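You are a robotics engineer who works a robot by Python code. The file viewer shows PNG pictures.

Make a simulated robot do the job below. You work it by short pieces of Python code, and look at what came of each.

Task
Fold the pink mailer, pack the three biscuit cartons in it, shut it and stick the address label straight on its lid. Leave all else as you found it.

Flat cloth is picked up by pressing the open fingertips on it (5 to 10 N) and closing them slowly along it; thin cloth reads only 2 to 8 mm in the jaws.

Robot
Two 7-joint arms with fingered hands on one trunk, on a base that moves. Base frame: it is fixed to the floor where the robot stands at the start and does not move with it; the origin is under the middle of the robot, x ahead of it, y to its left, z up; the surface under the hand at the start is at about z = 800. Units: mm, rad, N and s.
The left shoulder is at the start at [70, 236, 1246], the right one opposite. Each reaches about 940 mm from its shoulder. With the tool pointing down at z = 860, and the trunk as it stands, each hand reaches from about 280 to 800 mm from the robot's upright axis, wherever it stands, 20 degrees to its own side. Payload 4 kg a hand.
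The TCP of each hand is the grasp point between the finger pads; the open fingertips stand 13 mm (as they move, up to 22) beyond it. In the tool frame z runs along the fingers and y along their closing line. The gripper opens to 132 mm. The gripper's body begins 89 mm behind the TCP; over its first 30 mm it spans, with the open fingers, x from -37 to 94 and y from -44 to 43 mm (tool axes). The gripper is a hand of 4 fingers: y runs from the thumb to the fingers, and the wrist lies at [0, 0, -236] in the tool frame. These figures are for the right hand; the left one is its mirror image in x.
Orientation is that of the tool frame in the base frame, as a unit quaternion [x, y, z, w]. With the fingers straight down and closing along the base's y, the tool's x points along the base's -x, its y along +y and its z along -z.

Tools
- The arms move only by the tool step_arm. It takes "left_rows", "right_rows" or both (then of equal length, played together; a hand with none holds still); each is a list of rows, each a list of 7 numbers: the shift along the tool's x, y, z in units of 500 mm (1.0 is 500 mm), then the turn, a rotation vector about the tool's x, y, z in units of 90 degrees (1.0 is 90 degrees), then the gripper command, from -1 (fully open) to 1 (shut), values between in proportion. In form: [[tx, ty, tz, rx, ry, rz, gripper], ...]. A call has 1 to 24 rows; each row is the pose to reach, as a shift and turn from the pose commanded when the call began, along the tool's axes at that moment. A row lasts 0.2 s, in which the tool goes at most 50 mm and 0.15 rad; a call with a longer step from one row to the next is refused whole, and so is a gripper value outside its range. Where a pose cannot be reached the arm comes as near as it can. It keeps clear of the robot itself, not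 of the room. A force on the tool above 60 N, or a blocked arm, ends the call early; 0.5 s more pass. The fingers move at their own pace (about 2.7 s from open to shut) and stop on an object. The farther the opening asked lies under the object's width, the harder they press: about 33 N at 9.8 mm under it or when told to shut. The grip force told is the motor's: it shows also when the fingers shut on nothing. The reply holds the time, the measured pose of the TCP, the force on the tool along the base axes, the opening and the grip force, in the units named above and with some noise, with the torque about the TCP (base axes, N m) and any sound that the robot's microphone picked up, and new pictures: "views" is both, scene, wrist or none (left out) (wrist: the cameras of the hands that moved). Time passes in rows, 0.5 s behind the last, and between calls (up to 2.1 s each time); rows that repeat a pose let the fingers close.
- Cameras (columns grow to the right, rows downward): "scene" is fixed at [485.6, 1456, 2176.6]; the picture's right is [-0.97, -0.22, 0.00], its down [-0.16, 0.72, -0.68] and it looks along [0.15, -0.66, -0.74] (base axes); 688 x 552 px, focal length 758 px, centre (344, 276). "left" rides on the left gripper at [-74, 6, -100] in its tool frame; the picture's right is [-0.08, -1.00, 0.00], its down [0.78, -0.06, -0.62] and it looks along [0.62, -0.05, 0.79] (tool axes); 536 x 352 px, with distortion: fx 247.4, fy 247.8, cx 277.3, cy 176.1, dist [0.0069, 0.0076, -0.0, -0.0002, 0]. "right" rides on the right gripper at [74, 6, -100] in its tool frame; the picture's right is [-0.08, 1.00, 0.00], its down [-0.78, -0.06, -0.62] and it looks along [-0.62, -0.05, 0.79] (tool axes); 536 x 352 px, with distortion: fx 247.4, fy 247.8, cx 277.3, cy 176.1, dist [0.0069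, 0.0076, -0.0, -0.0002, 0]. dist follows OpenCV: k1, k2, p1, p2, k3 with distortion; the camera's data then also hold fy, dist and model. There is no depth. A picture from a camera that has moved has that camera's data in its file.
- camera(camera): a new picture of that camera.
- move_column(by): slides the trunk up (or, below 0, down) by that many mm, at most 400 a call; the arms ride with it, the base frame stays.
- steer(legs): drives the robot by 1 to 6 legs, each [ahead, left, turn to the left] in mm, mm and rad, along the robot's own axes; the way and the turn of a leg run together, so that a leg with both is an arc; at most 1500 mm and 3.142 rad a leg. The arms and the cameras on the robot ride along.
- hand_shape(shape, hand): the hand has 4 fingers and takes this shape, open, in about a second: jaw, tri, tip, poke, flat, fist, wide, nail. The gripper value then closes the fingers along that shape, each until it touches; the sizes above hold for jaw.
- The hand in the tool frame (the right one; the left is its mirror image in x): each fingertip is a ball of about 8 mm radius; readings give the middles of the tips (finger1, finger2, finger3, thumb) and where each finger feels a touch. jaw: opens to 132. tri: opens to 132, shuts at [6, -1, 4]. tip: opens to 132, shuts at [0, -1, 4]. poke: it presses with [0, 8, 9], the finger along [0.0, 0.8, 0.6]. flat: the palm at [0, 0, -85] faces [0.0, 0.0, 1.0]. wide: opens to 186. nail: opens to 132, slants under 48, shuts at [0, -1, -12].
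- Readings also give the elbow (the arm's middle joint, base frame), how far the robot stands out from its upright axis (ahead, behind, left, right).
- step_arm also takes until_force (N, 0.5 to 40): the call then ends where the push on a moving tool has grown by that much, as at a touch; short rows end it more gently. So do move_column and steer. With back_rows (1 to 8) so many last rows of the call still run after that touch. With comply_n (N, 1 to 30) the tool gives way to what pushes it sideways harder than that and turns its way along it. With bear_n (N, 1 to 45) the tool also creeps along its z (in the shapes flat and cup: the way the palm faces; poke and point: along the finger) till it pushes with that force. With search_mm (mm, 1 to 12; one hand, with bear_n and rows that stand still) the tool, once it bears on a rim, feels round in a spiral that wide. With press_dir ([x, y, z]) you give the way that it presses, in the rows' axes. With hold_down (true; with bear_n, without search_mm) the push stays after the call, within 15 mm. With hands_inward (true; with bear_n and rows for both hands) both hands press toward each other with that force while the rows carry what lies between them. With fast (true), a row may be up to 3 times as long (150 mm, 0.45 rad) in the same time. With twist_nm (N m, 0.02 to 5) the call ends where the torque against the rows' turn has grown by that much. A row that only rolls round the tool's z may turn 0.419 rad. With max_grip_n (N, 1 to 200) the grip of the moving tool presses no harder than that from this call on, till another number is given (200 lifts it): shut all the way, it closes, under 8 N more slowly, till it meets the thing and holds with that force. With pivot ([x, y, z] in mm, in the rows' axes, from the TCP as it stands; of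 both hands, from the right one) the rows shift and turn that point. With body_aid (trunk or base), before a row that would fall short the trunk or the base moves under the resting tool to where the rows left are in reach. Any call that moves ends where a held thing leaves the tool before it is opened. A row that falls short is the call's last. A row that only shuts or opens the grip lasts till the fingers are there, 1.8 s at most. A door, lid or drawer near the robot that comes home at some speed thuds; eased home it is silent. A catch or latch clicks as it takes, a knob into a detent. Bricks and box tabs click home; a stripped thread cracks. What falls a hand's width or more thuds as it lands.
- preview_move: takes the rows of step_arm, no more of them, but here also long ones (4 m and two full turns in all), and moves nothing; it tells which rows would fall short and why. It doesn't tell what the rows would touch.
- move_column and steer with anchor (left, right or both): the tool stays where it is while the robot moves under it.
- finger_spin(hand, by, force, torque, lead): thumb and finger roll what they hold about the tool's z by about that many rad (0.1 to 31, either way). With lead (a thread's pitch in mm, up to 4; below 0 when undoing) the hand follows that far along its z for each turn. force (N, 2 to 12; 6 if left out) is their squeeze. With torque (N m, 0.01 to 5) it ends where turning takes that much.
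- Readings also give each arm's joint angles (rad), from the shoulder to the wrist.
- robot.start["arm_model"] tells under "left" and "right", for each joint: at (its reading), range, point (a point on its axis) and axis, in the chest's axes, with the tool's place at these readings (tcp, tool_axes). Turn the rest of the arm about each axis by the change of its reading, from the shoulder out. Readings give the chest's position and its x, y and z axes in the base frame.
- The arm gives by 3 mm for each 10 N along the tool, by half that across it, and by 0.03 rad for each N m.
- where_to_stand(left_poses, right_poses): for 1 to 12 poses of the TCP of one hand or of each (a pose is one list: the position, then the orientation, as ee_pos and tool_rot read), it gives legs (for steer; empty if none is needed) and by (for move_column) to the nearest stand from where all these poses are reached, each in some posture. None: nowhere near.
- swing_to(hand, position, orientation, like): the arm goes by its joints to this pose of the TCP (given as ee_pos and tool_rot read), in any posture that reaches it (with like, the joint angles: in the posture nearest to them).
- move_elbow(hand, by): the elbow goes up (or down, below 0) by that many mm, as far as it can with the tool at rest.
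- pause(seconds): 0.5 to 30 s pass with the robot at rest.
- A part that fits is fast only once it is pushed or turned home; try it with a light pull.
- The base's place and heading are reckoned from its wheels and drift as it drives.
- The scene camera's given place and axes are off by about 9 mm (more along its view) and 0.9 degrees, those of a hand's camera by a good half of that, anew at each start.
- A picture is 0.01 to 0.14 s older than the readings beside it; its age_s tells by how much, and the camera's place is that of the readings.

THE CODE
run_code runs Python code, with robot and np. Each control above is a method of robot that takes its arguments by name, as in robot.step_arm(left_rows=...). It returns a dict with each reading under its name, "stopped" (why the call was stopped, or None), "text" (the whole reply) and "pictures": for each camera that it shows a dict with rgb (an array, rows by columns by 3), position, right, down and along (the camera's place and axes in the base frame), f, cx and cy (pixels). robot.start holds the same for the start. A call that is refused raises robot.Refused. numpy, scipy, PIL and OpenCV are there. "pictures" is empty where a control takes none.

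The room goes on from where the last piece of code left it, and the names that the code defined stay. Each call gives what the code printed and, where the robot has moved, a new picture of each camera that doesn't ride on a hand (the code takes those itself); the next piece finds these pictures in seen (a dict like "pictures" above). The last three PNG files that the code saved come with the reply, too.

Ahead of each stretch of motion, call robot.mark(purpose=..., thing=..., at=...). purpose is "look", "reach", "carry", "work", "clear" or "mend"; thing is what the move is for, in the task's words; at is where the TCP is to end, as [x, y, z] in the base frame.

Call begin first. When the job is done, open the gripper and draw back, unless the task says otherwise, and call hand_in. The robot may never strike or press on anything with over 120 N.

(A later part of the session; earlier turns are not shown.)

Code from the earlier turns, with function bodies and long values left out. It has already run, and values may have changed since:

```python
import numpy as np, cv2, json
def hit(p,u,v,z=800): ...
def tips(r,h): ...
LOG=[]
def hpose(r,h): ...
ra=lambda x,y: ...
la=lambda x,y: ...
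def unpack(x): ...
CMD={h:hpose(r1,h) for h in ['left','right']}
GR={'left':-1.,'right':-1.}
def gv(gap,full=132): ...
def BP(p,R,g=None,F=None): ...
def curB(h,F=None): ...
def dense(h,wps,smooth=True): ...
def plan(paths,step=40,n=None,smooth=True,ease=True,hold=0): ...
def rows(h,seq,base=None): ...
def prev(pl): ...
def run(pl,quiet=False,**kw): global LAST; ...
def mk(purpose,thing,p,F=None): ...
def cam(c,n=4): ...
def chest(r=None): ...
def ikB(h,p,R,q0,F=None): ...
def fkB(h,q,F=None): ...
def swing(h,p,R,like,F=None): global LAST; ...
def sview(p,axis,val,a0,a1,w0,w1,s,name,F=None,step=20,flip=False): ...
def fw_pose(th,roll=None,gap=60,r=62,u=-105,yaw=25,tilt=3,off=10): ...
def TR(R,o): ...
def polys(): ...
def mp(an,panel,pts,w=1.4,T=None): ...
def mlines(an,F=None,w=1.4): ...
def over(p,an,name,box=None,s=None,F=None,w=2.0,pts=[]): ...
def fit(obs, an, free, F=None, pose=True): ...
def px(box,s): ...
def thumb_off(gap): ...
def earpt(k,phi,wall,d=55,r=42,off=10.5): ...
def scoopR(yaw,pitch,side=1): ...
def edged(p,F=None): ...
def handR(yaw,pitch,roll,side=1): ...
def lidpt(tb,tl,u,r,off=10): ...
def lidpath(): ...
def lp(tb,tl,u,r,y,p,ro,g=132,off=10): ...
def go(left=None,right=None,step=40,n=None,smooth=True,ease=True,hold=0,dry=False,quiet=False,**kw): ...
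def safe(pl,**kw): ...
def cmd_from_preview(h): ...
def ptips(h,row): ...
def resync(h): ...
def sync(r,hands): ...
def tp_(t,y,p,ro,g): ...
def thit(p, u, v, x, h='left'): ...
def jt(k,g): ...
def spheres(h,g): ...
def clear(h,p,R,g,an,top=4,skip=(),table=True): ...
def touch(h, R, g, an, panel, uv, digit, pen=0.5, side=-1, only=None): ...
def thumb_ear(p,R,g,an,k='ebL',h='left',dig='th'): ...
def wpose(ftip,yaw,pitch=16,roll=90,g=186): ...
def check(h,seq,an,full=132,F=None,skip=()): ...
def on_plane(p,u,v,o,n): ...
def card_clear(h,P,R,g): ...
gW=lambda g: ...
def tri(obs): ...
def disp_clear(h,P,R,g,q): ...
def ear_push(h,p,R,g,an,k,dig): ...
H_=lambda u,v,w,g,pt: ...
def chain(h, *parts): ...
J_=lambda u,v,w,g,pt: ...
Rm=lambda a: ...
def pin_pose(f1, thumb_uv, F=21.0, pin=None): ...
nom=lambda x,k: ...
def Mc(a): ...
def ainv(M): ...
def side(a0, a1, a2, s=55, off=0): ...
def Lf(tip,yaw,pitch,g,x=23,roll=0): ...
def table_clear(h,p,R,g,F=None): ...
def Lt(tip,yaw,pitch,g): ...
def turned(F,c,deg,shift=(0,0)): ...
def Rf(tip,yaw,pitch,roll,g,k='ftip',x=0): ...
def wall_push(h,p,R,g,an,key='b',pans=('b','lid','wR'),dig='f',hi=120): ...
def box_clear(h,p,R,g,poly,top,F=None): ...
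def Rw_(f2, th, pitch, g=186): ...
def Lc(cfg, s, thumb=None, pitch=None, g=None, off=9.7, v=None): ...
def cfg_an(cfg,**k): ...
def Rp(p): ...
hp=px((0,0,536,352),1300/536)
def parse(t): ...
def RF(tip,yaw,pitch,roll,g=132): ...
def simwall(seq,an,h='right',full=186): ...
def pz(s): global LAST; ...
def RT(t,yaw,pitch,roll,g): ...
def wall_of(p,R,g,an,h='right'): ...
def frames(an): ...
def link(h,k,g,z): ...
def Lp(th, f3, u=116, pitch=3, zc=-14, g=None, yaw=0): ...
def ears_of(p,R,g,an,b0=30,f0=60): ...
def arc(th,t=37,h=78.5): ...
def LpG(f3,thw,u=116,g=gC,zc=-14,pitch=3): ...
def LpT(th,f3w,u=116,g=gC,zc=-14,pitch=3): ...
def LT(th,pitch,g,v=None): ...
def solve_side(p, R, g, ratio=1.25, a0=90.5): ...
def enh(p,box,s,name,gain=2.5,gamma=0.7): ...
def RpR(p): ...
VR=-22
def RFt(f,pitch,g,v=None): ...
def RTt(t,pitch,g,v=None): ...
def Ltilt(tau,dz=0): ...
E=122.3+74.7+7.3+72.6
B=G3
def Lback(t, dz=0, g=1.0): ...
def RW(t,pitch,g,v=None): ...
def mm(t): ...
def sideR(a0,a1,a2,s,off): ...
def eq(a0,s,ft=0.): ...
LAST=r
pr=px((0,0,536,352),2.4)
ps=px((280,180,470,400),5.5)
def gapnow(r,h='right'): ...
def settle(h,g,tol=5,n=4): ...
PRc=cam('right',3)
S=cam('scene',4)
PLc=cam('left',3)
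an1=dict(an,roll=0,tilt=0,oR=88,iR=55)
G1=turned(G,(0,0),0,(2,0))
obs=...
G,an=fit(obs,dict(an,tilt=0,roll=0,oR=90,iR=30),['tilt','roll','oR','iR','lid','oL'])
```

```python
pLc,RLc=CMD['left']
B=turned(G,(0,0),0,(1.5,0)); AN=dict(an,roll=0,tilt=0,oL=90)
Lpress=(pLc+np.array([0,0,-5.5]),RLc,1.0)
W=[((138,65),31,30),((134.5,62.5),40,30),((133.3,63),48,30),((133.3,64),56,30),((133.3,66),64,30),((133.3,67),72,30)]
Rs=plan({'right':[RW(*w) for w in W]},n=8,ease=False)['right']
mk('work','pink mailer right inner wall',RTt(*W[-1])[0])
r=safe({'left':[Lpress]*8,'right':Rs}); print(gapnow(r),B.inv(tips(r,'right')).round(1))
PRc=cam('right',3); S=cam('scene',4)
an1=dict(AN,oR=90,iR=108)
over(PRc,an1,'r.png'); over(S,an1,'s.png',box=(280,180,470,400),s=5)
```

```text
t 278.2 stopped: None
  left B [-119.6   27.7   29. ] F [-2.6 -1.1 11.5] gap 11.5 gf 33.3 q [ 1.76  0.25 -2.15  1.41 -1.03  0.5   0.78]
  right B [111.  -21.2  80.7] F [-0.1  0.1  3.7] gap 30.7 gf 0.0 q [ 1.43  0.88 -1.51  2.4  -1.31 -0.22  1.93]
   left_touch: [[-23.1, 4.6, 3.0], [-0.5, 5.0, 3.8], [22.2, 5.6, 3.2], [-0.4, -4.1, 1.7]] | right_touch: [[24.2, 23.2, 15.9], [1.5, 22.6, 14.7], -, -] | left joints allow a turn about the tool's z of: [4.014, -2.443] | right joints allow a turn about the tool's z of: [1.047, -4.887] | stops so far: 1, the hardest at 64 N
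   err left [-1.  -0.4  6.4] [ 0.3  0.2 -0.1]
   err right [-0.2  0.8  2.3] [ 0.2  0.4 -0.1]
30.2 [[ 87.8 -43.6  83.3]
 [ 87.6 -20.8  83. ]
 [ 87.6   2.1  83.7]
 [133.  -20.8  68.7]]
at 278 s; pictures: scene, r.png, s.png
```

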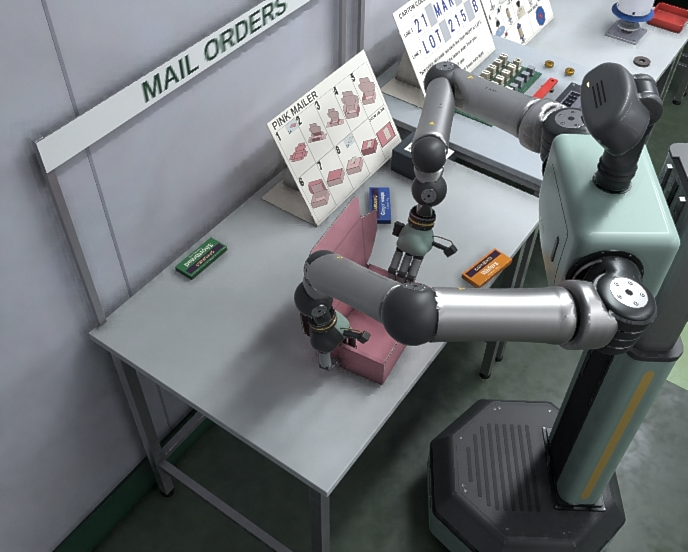

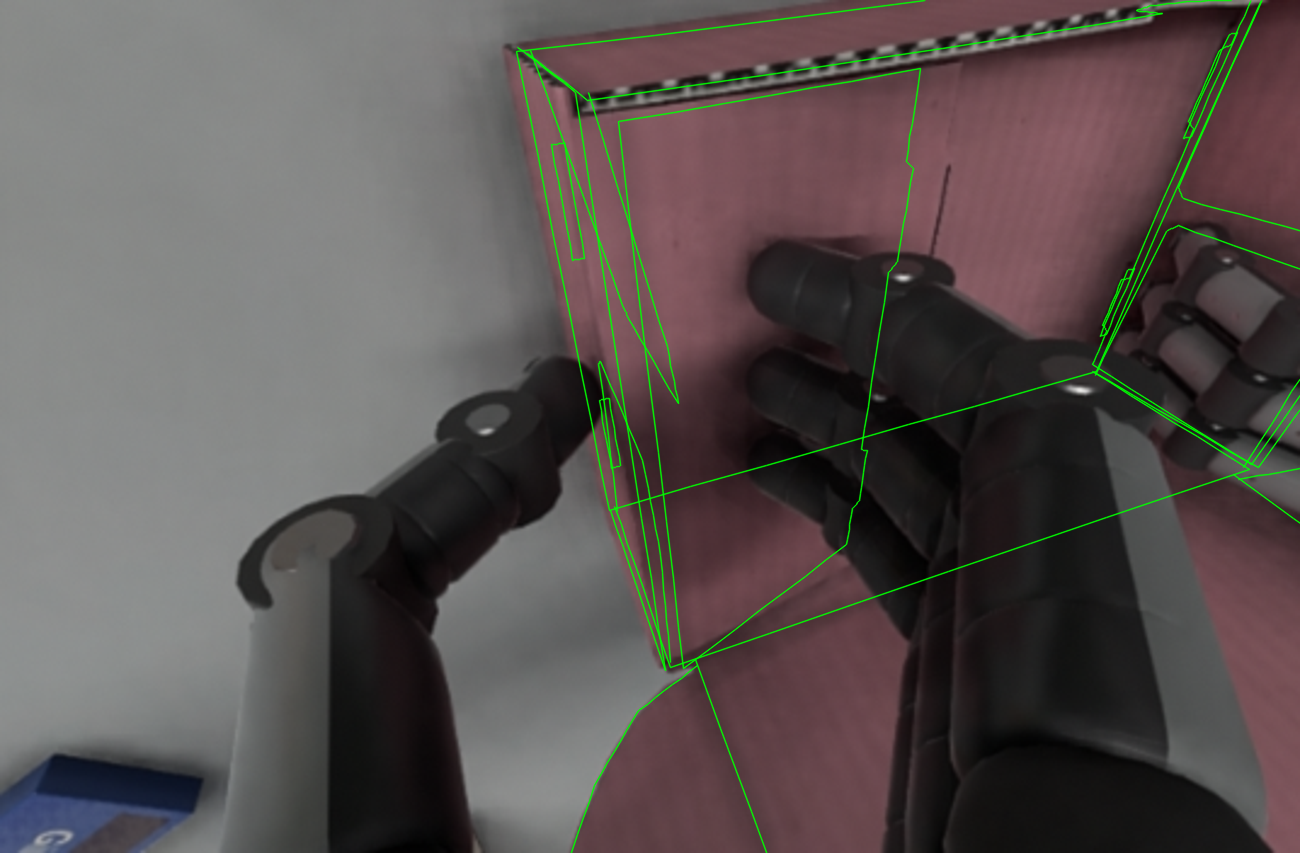

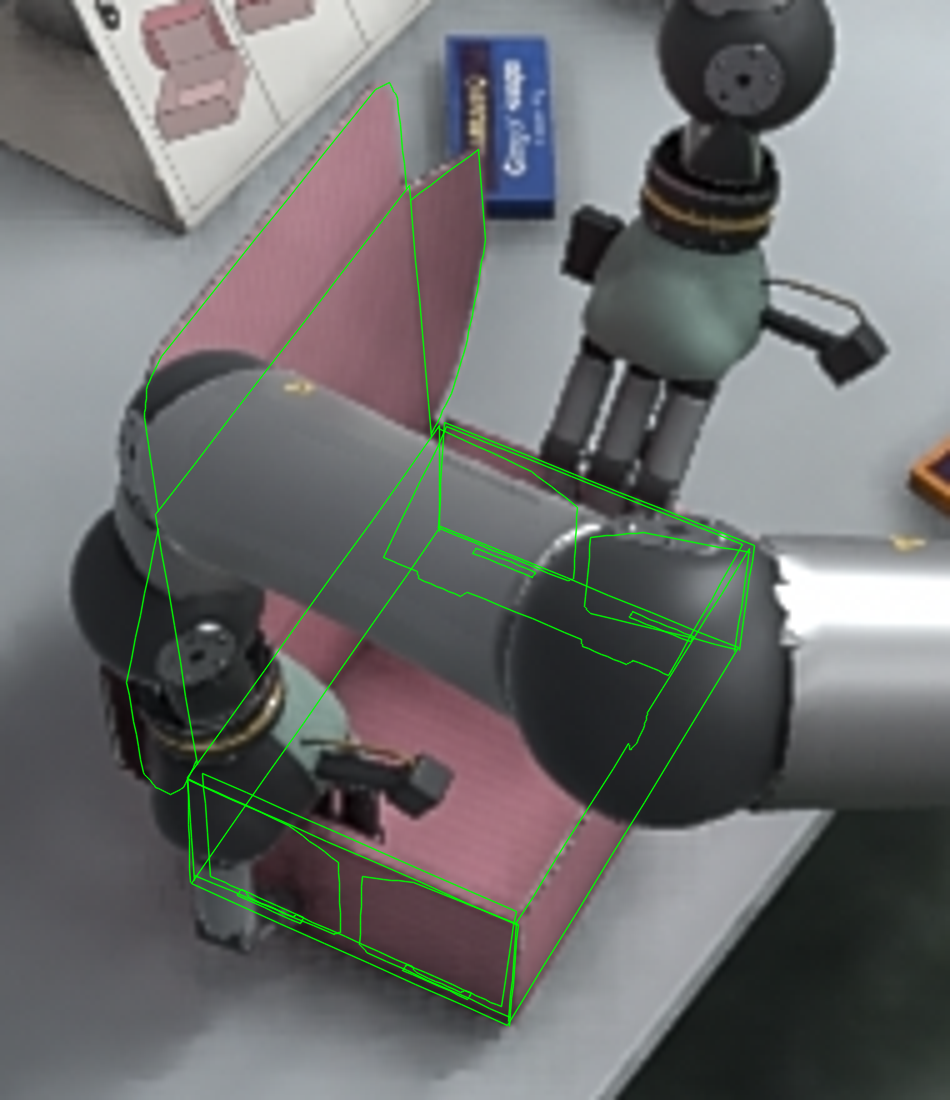

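```python
W=[((133,62),82,30),((133,48),90,30),((133,26),90,30)]
Rs=plan({'right':[RW(*w) for w in W]},n=8,ease=False)['right']
mk('work','pink mailer right inner wall',RTt(*W[-1])[0])
r=safe({'right':Rs}); print(gapnow(r),B.inv(tips(r,'right')).round(1))
PRc=cam('right',3); S=cam('scene',4)
an1=dict(AN,oR=90,iR=160)
over(PRc,an1,'r.png'); over(S,an1,'s.png',box=(280,180,470,400),s=5)
```

```text
t 280.3 stopped: None
  left B [-120.    27.6   28.6] F [-2.9 -0.6 12.1] gap 11.9 gf 32.8 q [ 1.76  0.25 -2.15  1.41 -1.03  0.5   0.78]
  right B [108.  -22.5  30.9] F [-0.   1.6  2.1] gap 30.8 gf 0.1 q [ 1.66  0.52 -1.91  2.17 -1.28 -0.1   2.08]
   left_touch: [[-22.9, 5.7, 3.1], [0.5, 5.0, 2.3], [22.2, 5.3, 2.7], [0.2, -3.9, 1.9]] | right_touch: [[23.1, 15.9, 7.9], [0.4, 15.7, 8.1], [-23.4, 17.2, 7.2], [-0.8, -17.5, 3.9]] | right joints allow a turn about the tool's z of: [0.873, -5.236] | stops so far: 1, the hardest at 64 N
   err right [-0.5 -0.5  0.9] [ 0.3  0.2 -0.1]
30.2 [[ 85.2 -44.9  26. ]
 [ 85.1 -22.1  25.8]
 [ 84.9   0.9  26.5]
 [132.7 -22.1  26.4]]
at 280 s; pictures: scene, r.png, s.png
```

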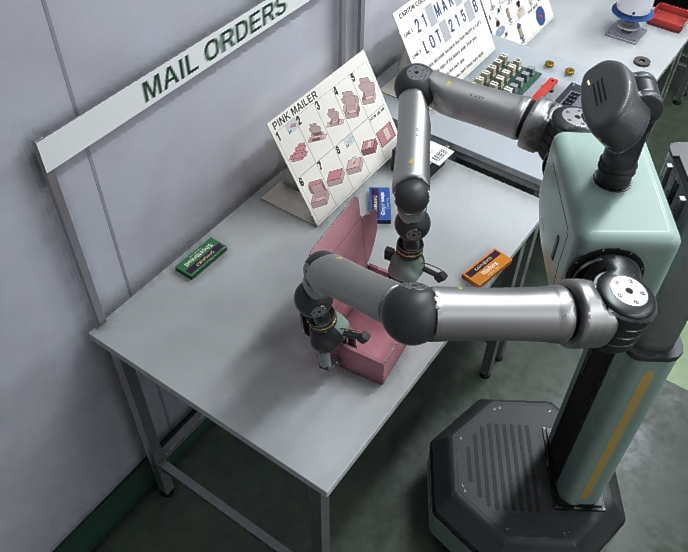

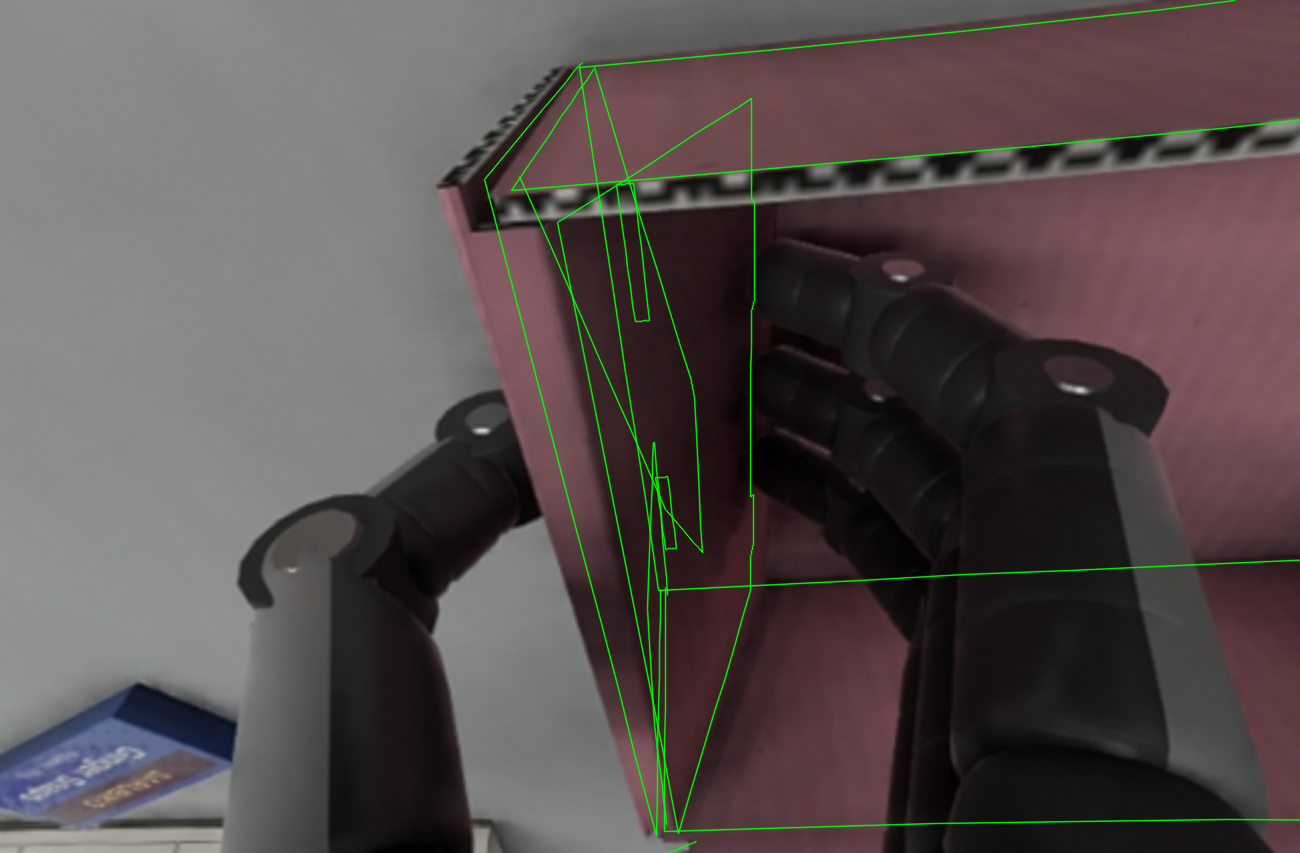

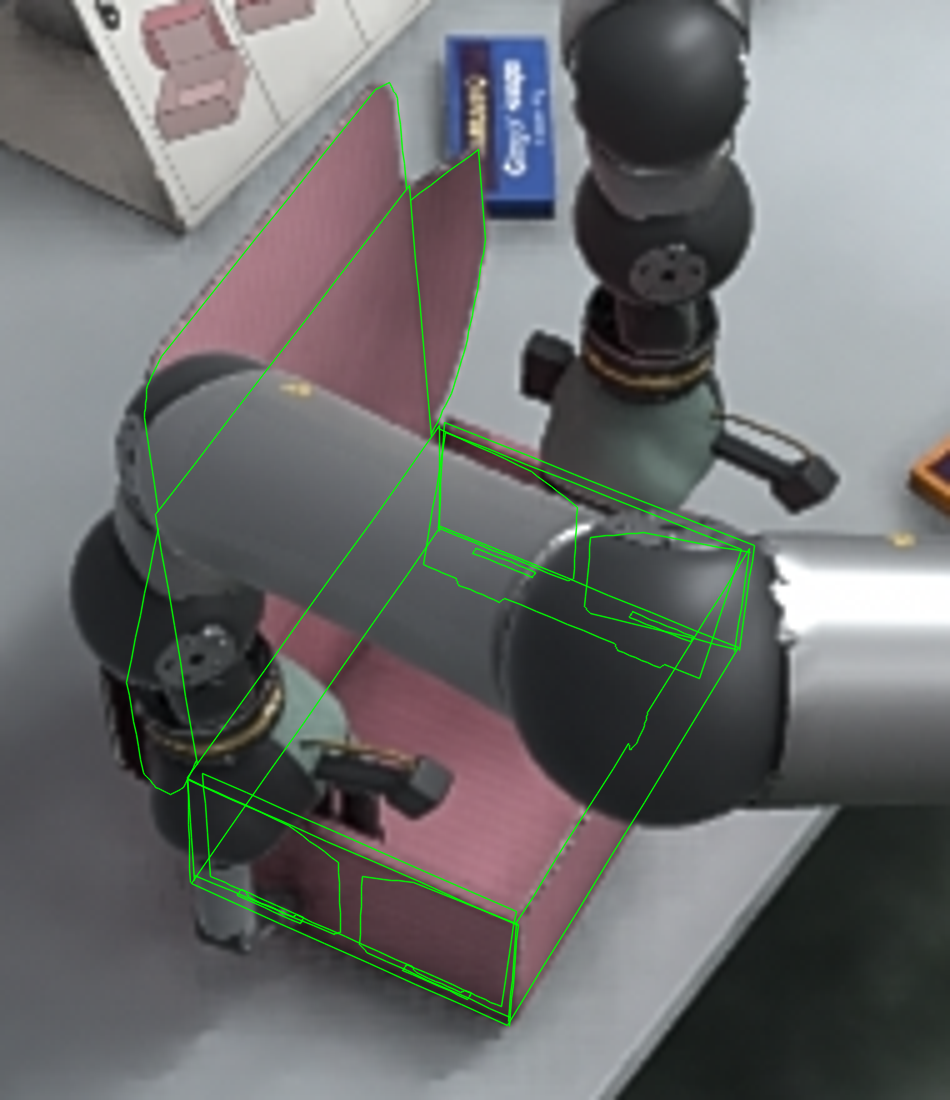

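```python
seq=[(111,24),(114,17),(116.8,10),(116.8,3),(116.8,0),(116.8,0),(116.8,0)]
Rs=[BP([u,VR,29.5],RpR(88),gW(g)) for u,g in seq]
mk('work','pink mailer right inner wall',[116.8,VR,29.5])
r=safe({'right':Rs},max_grip_n=28); print(gapnow(r),B.inv(tips(r,'right')).round(1))
PRc=cam('right',3)
enh(PRc,(0,0,536,352),2.4,'r.png',gain=2.0,gamma=0.8)
```

```text
t 282.3 stopped: None
  left B [-121.8   28.4   28.5] F [-5.   0.4 10. ] gap 12.0 gf 32.7 q [ 1.76  0.25 -2.15  1.41 -1.03  0.5   0.78]
  right B [118.2 -23.9  29. ] F [5.5 0.5 0.4] gap 13.4 gf 28.1 q [ 1.66  0.57 -1.92  2.21 -1.26 -0.14  2.06]
   left_mean force: [1.26, 5.04, 11.32] | left_touch: [[-23.4, 3.7, 3.0], [0.5, 4.9, 3.0], [22.9, 5.2, 2.9], [0.3, -3.8, 1.1]] | right_mean force: [-2.41, -5.21, 0.07] | right_touch: [[23.1, 4.1, 3.0], [0.3, 4.4, 2.9], [-23.2, 3.9, 3.1], [0.8, -5.1, 0.7]] | right joints allow a turn about the tool's z of: [0.873, -5.061] | stops so far: 1, the hardest at 64 N
   err right [ 1.4 -1.9 -0.5] [-0.1 -0.2 -0.1]
3.7 [[108.3 -46.7  25.8]
 [108.  -24.2  26.4]
 [108.   -0.8  25.9]
 [129.4 -24.1  26.7]]
at 282 s; pictures: scene, r.png
```

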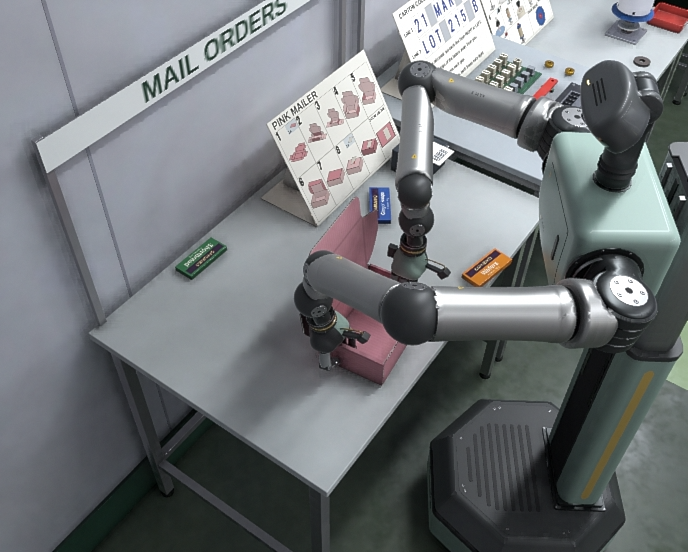

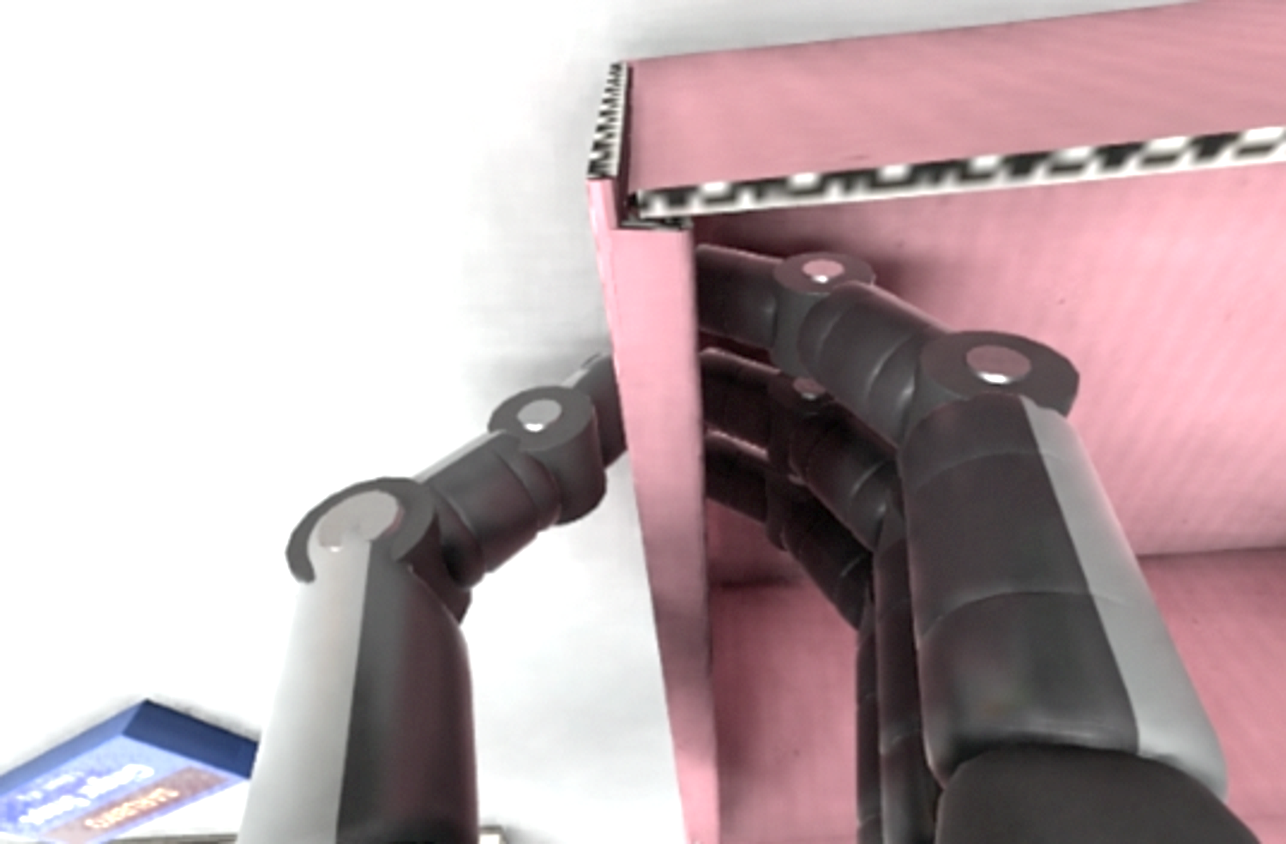

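```python
Rs=[BP([117.8,VR-1,29.5-18*k],RpR(88+13*k),1.0) for k in np.linspace(1/8,1,8)]
mk('work','pink mailer right inner wall tabs',[117.8,VR,20])
r=safe({'right':Rs}); print(gapnow(r),B.inv(tips(r,'right')).round(1))
PRc=cam('right',3)
enh(PRc,(0,0,536,352),2.4,'r.png',gain=2.0,gamma=0.8)
```

```text
t 284.4 stopped: None
  left B [-121.8   28.3   28.6] F [-4.5  0.8  8.9] gap 11.8 gf 32.6 q [ 1.76  0.25 -2.15  1.41 -1.03  0.5   0.78]
  right B [116.2 -24.1  20. ] F [ 4.8 -0.5 23.3] gap 14.7 gf 28.0 q [ 1.78  0.31 -2.09  2.06 -1.24  0.08  2.14]
   left_touch: [[-22.4, 4.3, 2.9], [-0.4, 4.6, 3.1], [23.4, 5.6, 2.3], [-0.6, -3.6, 1.7]] | right_touch: [[23.1, 2.6, 3.1], [-0.3, 3.5, 3.3], [-22.9, 2.6, 2.7], [-0.1, -7.2, -0.3]] | right joints allow a turn about the tool's z of: [0.873, -5.236] | stops so far: 1, the hardest at 64 N
   err right [-1.6 -1.1  8.5] [-0.1  0.2 -0.2]
5.6 [[107.7 -47.1  16.9]
 [107.5 -24.   16.2]
 [107.5  -1.   16.3]
 [129.9 -24.1  22.1]]
at 284 s; pictures: scene, r.png
```

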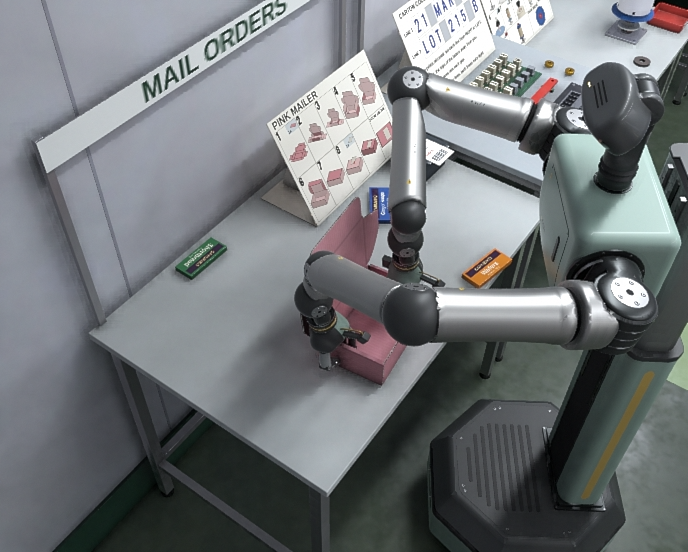

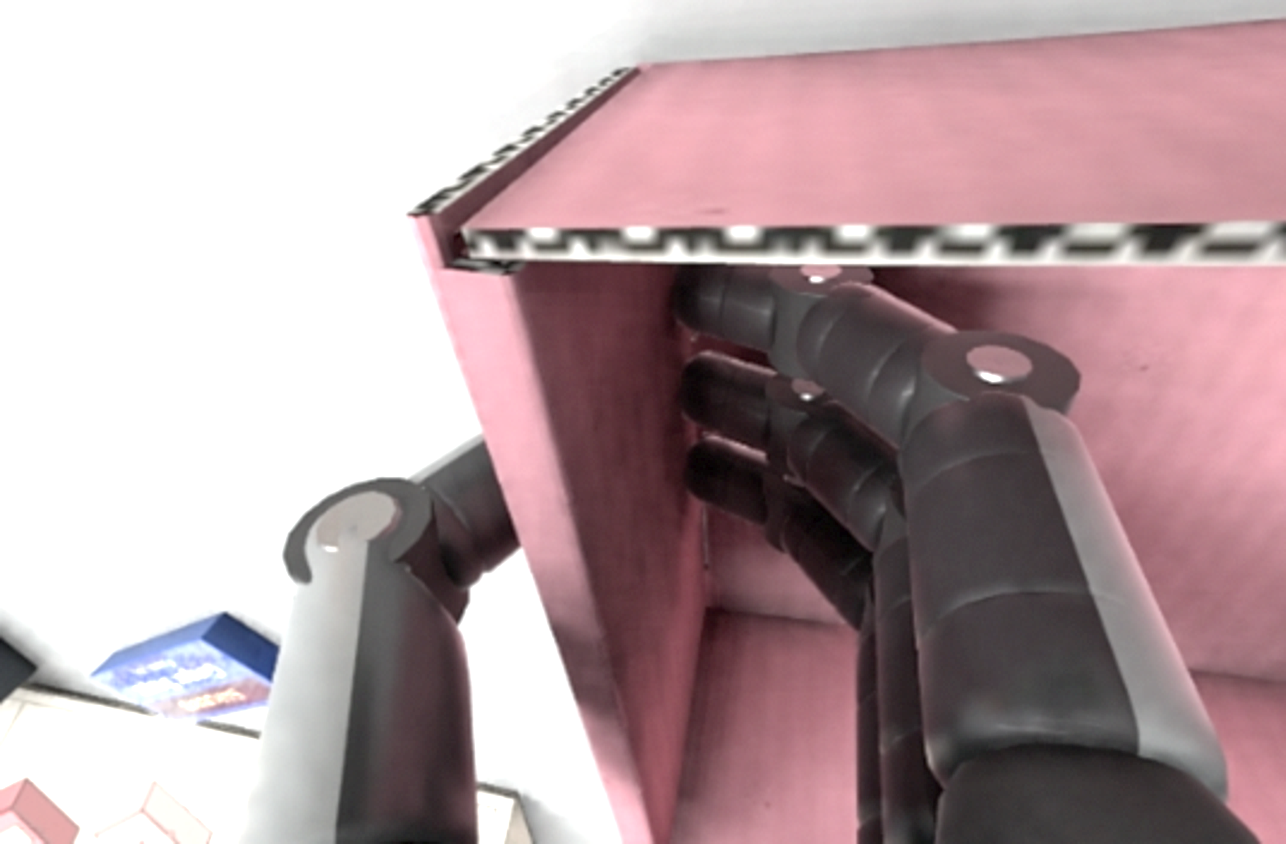

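```python
idx=[i for i,t in enumerate(LOG) if 'heard' in t]; print(idx,len(LOG))
for i in range(idx[0]-5,idx[-1]+3):
    d=parse(LOG[i]); print(i,d['clock'],d['left_ee_pos'],d['left_contact_force'],d['left_finger_gap'],d['left_finger_force'],d['left_fingertips'],d.get('left_touch'),d.get('heard'))
print(LAST['right_fingertips'])
enh(PRc,(220,80,340,300),5.5,'r.png',gain=3.0,gamma=0.8)
```

```text
[70] 88
65 230.4 [647.4, 486.1, 901.3] [0.8, 2.0, 1.5] 70.8 0.1 [[-23.0, 42.6, 4.9], [-0.4, 43.1, 5.7], [22.7, 43.4, 5.3], [0.0, -44.6, 3.5]] [[-21.0, 44.4, 14.1], [3.1, 44.8, 13.9], [24.8, 44.9, 14.5], -] None
66 235.3 [646.3, 466.3, 829.0] [0.6, -1.2, 0.3] 30.4 0.1 [[-23.9, 22.4, 5.6], [-0.4, 22.9, 5.6], [22.4, 22.3, 4.9], [-0.7, -25.4, 3.4]] [[-23.1, 15.3, 8.6], [-0.1, 16.0, 8.2], [23.1, 16.5, 7.1], -] None
67 237.6 [646.8, 474.7, 828.9] [0.8, 2.0, -0.5] 14.5 28.2 [[-23.4, 10.7, 3.9], [0.0, 11.2, 3.4], [22.9, 10.9, 3.8], [-0.1, -10.0, 0.1]] [[-22.2, 4.4, 2.6], [0.8, 4.4, 2.7], [23.2, 4.6, 3.5], [0.7, -4.2, 0.9]] None
68 239.3 [646.8, 473.6, 826.4] [-0.8, 2.0, 5.8] 14.3 28.4 [[-23.4, 10.7, 3.9], [0.0, 11.2, 3.4], [22.9, 10.9, 3.8], [-0.4, -10.1, 0.9]] [[-23.2, 5.3, 3.5], [-0.3, 5.0, 3.2], [22.9, 5.3, 3.5], [-0.1, -5.3, 0.7]] None
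69 241.1 [647.2, 473.5, 824.8] [-2.5, 0.0, 17.6] 15.0 28.7 [[-22.5, 10.2, 3.2], [0.0, 9.4, 2.6], [22.6, 10.8, 2.8], [-0.4, -10.1, 0.9]] [[-23.5, 4.9, 3.8], [-0.3, 5.5, 3.0], [23.0, 4.6, 3.3], [-0.1, -4.8, -0.4]] None
70 242.7 [647.4, 472.1, 822.7] [-5.2, -0.7, 27.9] 15.7 27.5 [[-22.9, 9.0, 1.6], [0.3, 8.8, 2.1], [22.9, 9.5, 2.3], [0.4, -12.0, 0.6]] [[-22.2, 4.2, 3.0], [-0.2, 3.4, 2.9], [23.1, 4.9, 2.5], [0.1, -6.5, -0.7]] click, click
71 245.7 [701.1, 464.9, 826.9] [0.2, 0.2, -0.1] 24.6 0.1 [[-23.6, 19.9, 5.2], [0.0, 19.4, 4.5], [22.5, 19.6, 4.7], [0.6, -21.1, 3.2]] None None
72 248.0 [701.3, 463.2, 830.3] [0.3, 2.5, 0.5] 10.7 32.7 [[-23.4, 9.7, 4.9], [-0.6, 10.1, 3.3], [23.1, 10.4, 3.9], [0.0, -10.4, 2.5]] [[-23.6, 4.9, 5.3], [0.4, 4.9, 4.1], [22.9, 4.8, 5.1], [-0.5, -5.2, 1.3]] None
[[23.1, 8.9, 1.5], [0.0, 9.3, 2.1], [-23.0, 9.3, 2.0], [0.0, -13.9, 0.5]]
at 284 s; pictures: r.png
```

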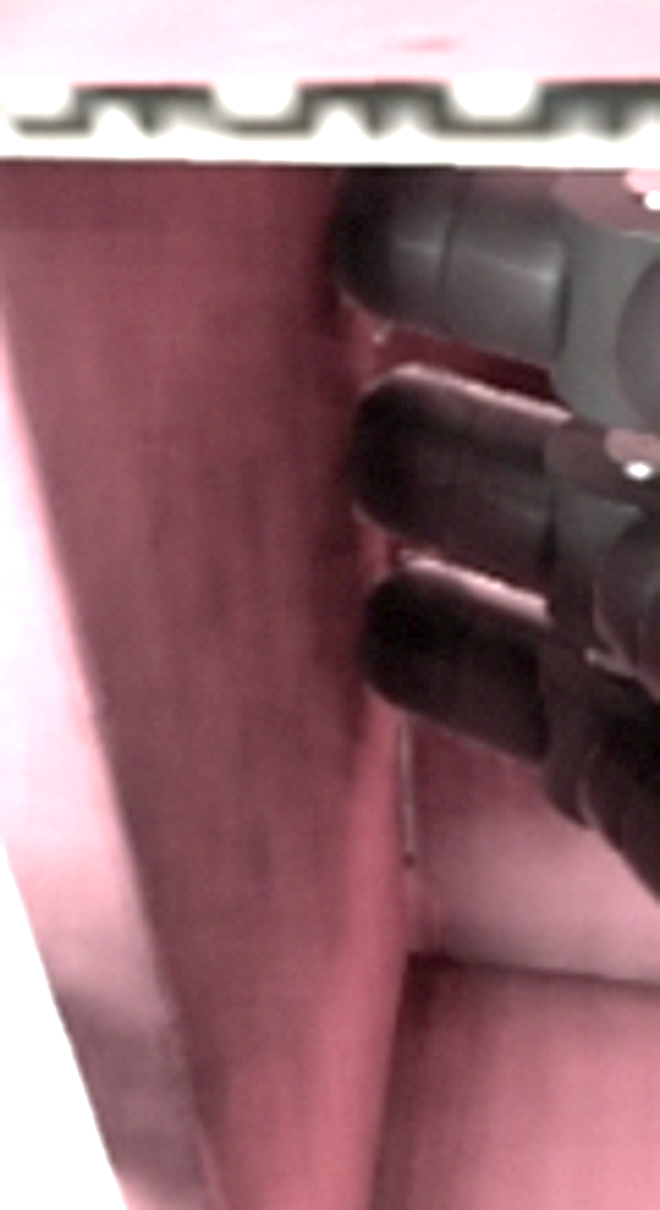

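```python
Rs=[BP([118.3,VR-1,11.5-4*k],RpR(101+2*k),1.0) for k in (.34,.67,1)]
r=safe({'right':Rs},max_grip_n=33); print(gapnow(r),B.inv(tips(r,'right')).round(1))
PRc=cam('right',3)
enh(PRc,(0,0,536,352),2.4,'r.png',gain=2.0,gamma=0.8)
```

```text
t 285.2 stopped: None
  left B [-121.8   28.3   28.6] F [-3.9  2.4  8.9] gap 11.9 gf 33.1 q [ 1.76  0.25 -2.15  1.41 -1.03  0.5   0.78]
  right B [117.  -23.3  18.5] F [ 4.4 -1.8 29.8] gap 15.7 gf 33.0 q [ 1.77  0.28 -2.09  2.03 -1.26  0.09  2.14]
   left_touch: [[-23.0, 3.6, 2.3], [0.7, 5.3, 2.7], [22.7, 5.7, 4.0], [0.4, -3.7, 2.6]] | right_touch: [[23.8, 3.5, 2.8], [-0.6, 3.6, 2.9], [-22.4, 2.8, 1.7], [0.1, -6.8, -0.6]] | right joints allow a turn about the tool's z of: [0.873, -5.236] | stops so far: 1, the hardest at 64 N
   err right [-1.3 -0.3 11. ] [0.2 0.4 0. ]
4.5 [[109.4 -46.5  15.2]
 [108.9 -24.4  15.1]
 [109.9  -0.5  16.4]
 [130.7 -23.3  21. ]]
at 285 s; pictures: scene, r.png
```

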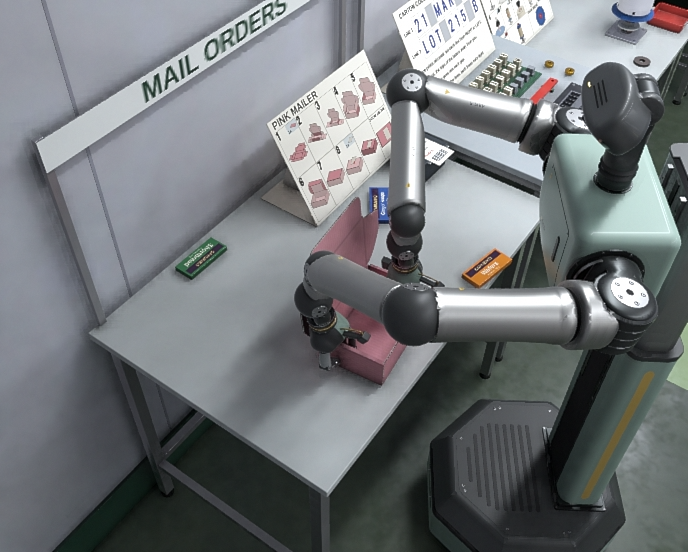

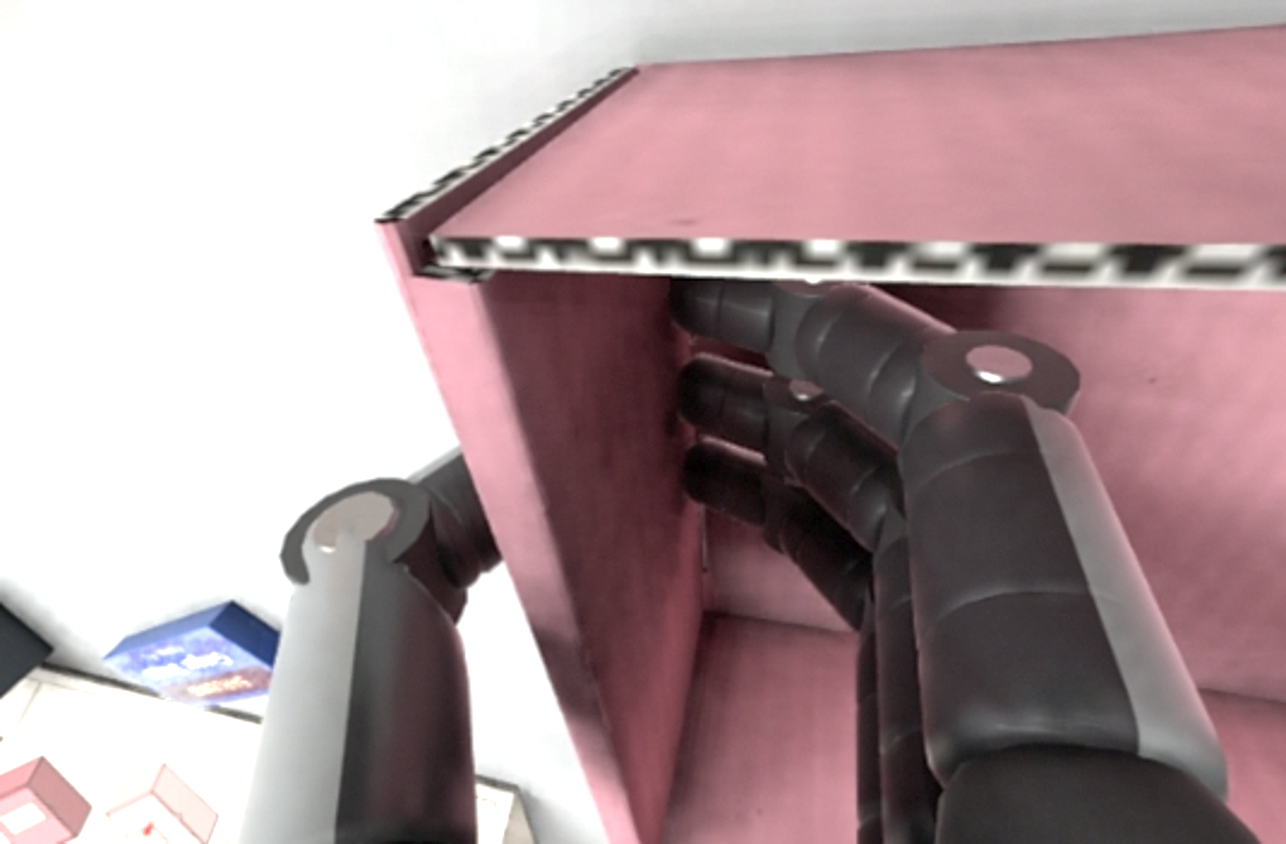

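```python
print([l for l in LAST['text'].split('\n') if 'moment' in l or 'heard' in l])
PRc=cam('right',10); PLc=cam('left',10)
enh(PRc,(265,190,325,270),14,'r.png',gain=3.0,gamma=0.9)
enh(PRc,(140,70,240,140),12,'s.png',gain=1.7,gamma=0.9)
enh(PRc,(260,105,320,185),14,'l.png',gain=4.0,gamma=0.8)
for q in [(706,570),(703,515),(705,612)]:
    print(B.inv(hit(PRc,*pr(*q),802.8)).round(1))
print(B.inv(PRc['position']).round(1))
```

```text
['left_moment: [0.01, -0.02, -0.15]', 'right_moment: [0.06, 0.0, 0.02]']
[115.2  52.6   2.8]
[115.2  28.    2.8]
[116.4  74.8   2.8]
[ 90.6 -96.6 116.4]
at 285 s; pictures: r.png, s.png, l.png
```

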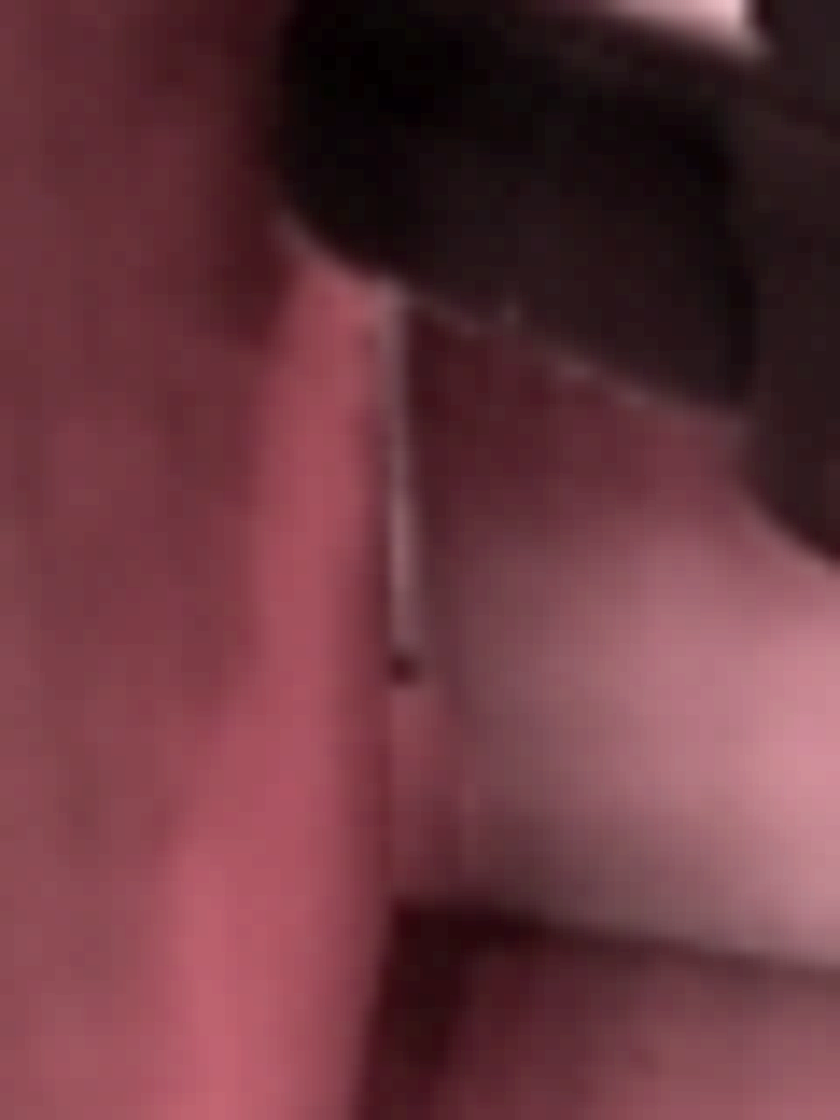

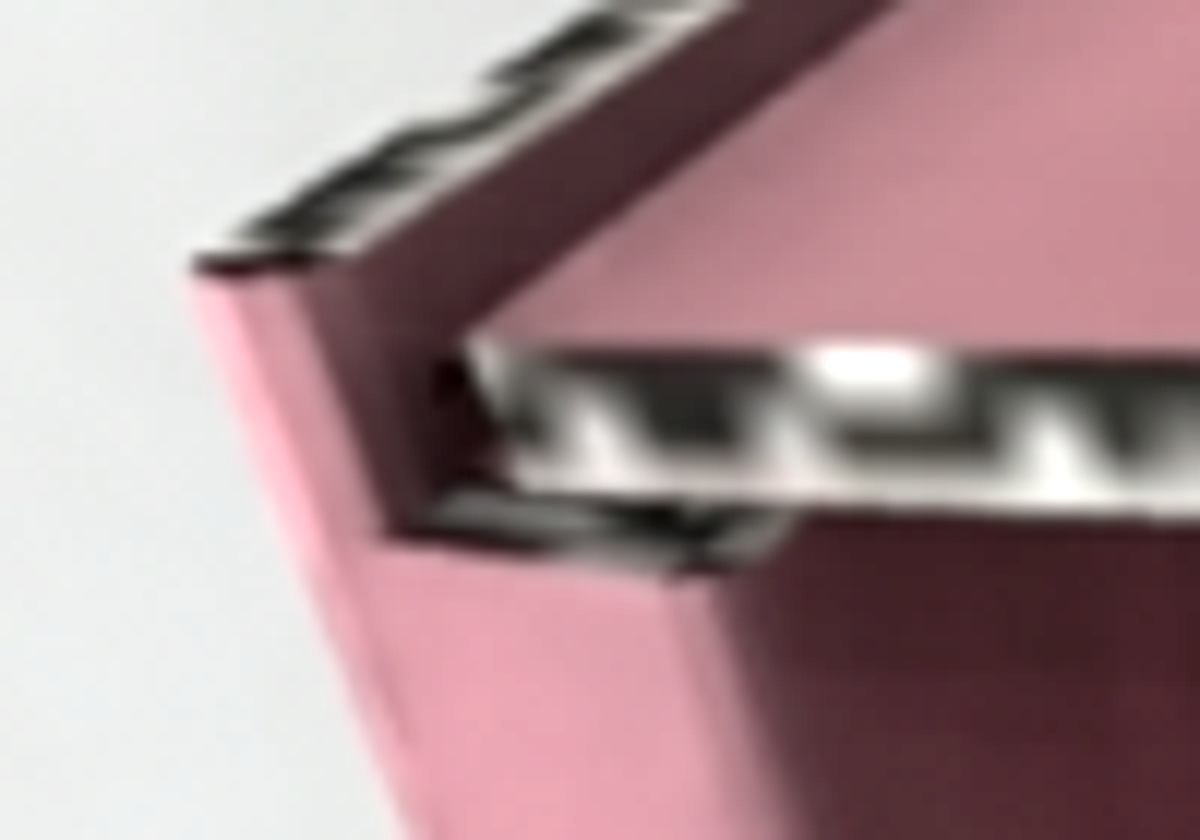

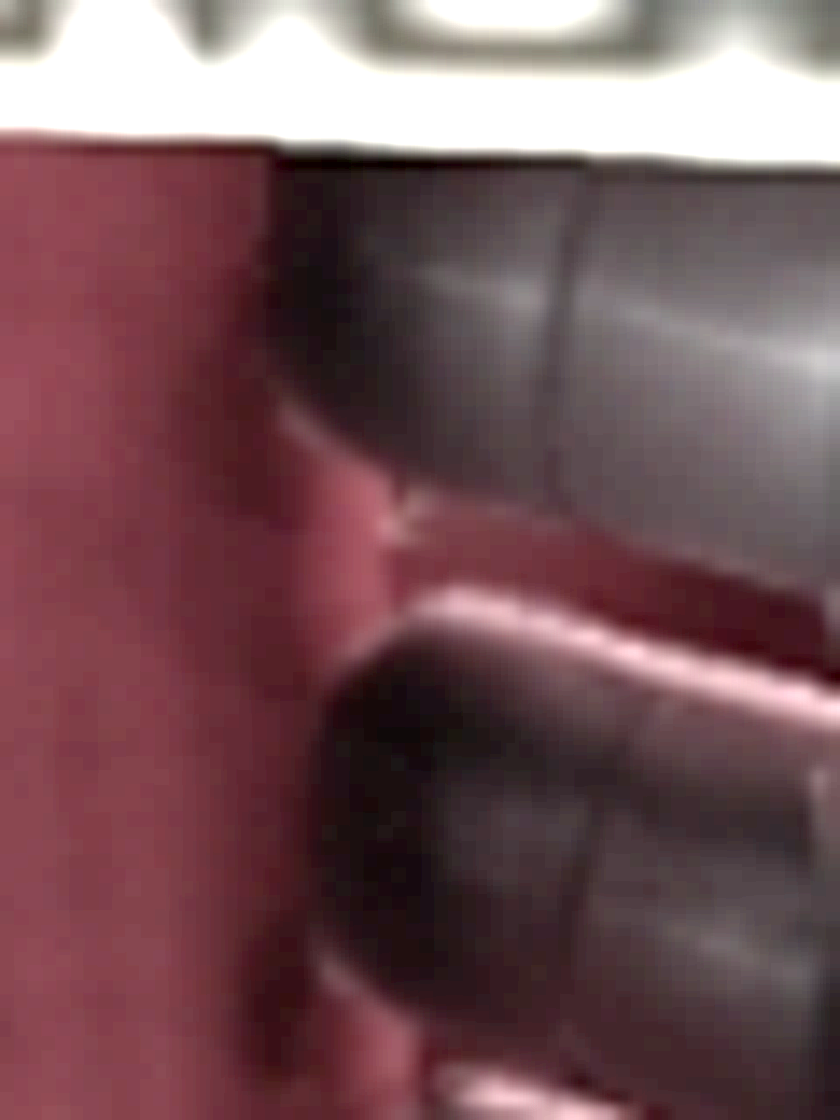

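```python
Rs=[BP([118.3+9*k,VR-1,7.5-2.5*k],RpR(103+5*k),1.0) for k in (.25,.5,.75,1)]
r=safe({'right':Rs}); print(gapnow(r),B.inv(tips(r,'right')).round(1), r['right_fingertips'])
PRc=cam('right',6)
enh(PRc,(0,0,536,352),2.4,'r.png',gain=2.0,gamma=0.8)
```

```text
t 286.2 stopped: None
  left B [-121.8   28.2   28.5] F [-1.4  3.3 10.5] gap 12.0 gf 32.9 q [ 1.75  0.24 -2.15  1.4  -1.02  0.5   0.78]
  right B [117.5 -21.9  17.2] F [-11.1  -2.3  34.7] gap 16.5 gf 33.1 q [ 1.79  0.2  -2.15  1.97 -1.24  0.17  2.14]
   left_touch: [[-22.9, 4.1, 3.4], [-0.3, 4.7, 2.5], [22.7, 6.0, 2.4], [0.1, -3.4, 1.9]] | right_touch: [[22.6, 4.5, 3.6], [-0.2, 4.1, 4.0], [-21.8, 3.7, 3.3], [0.6, -6.3, 0.5]] | right joints allow a turn about the tool's z of: [0.873, -5.236] | heard: click, click | stops so far: 1, the hardest at 64 N
   err right [-9.8  1.1 12.2] [0.1 0.8 0.3]
5.0 [[109.9 -45.5  13.3]
 [108.2 -21.9  13.8]
 [110.5   0.9  14.5]
 [131.  -21.8  20.8]] [[23.6, 8.6, 1.4], [0.0, 9.9, 0.5], [-22.8, 7.4, 0.6], [0.0, -13.9, 0.5]]
at 286 s; pictures: scene, r.png
```

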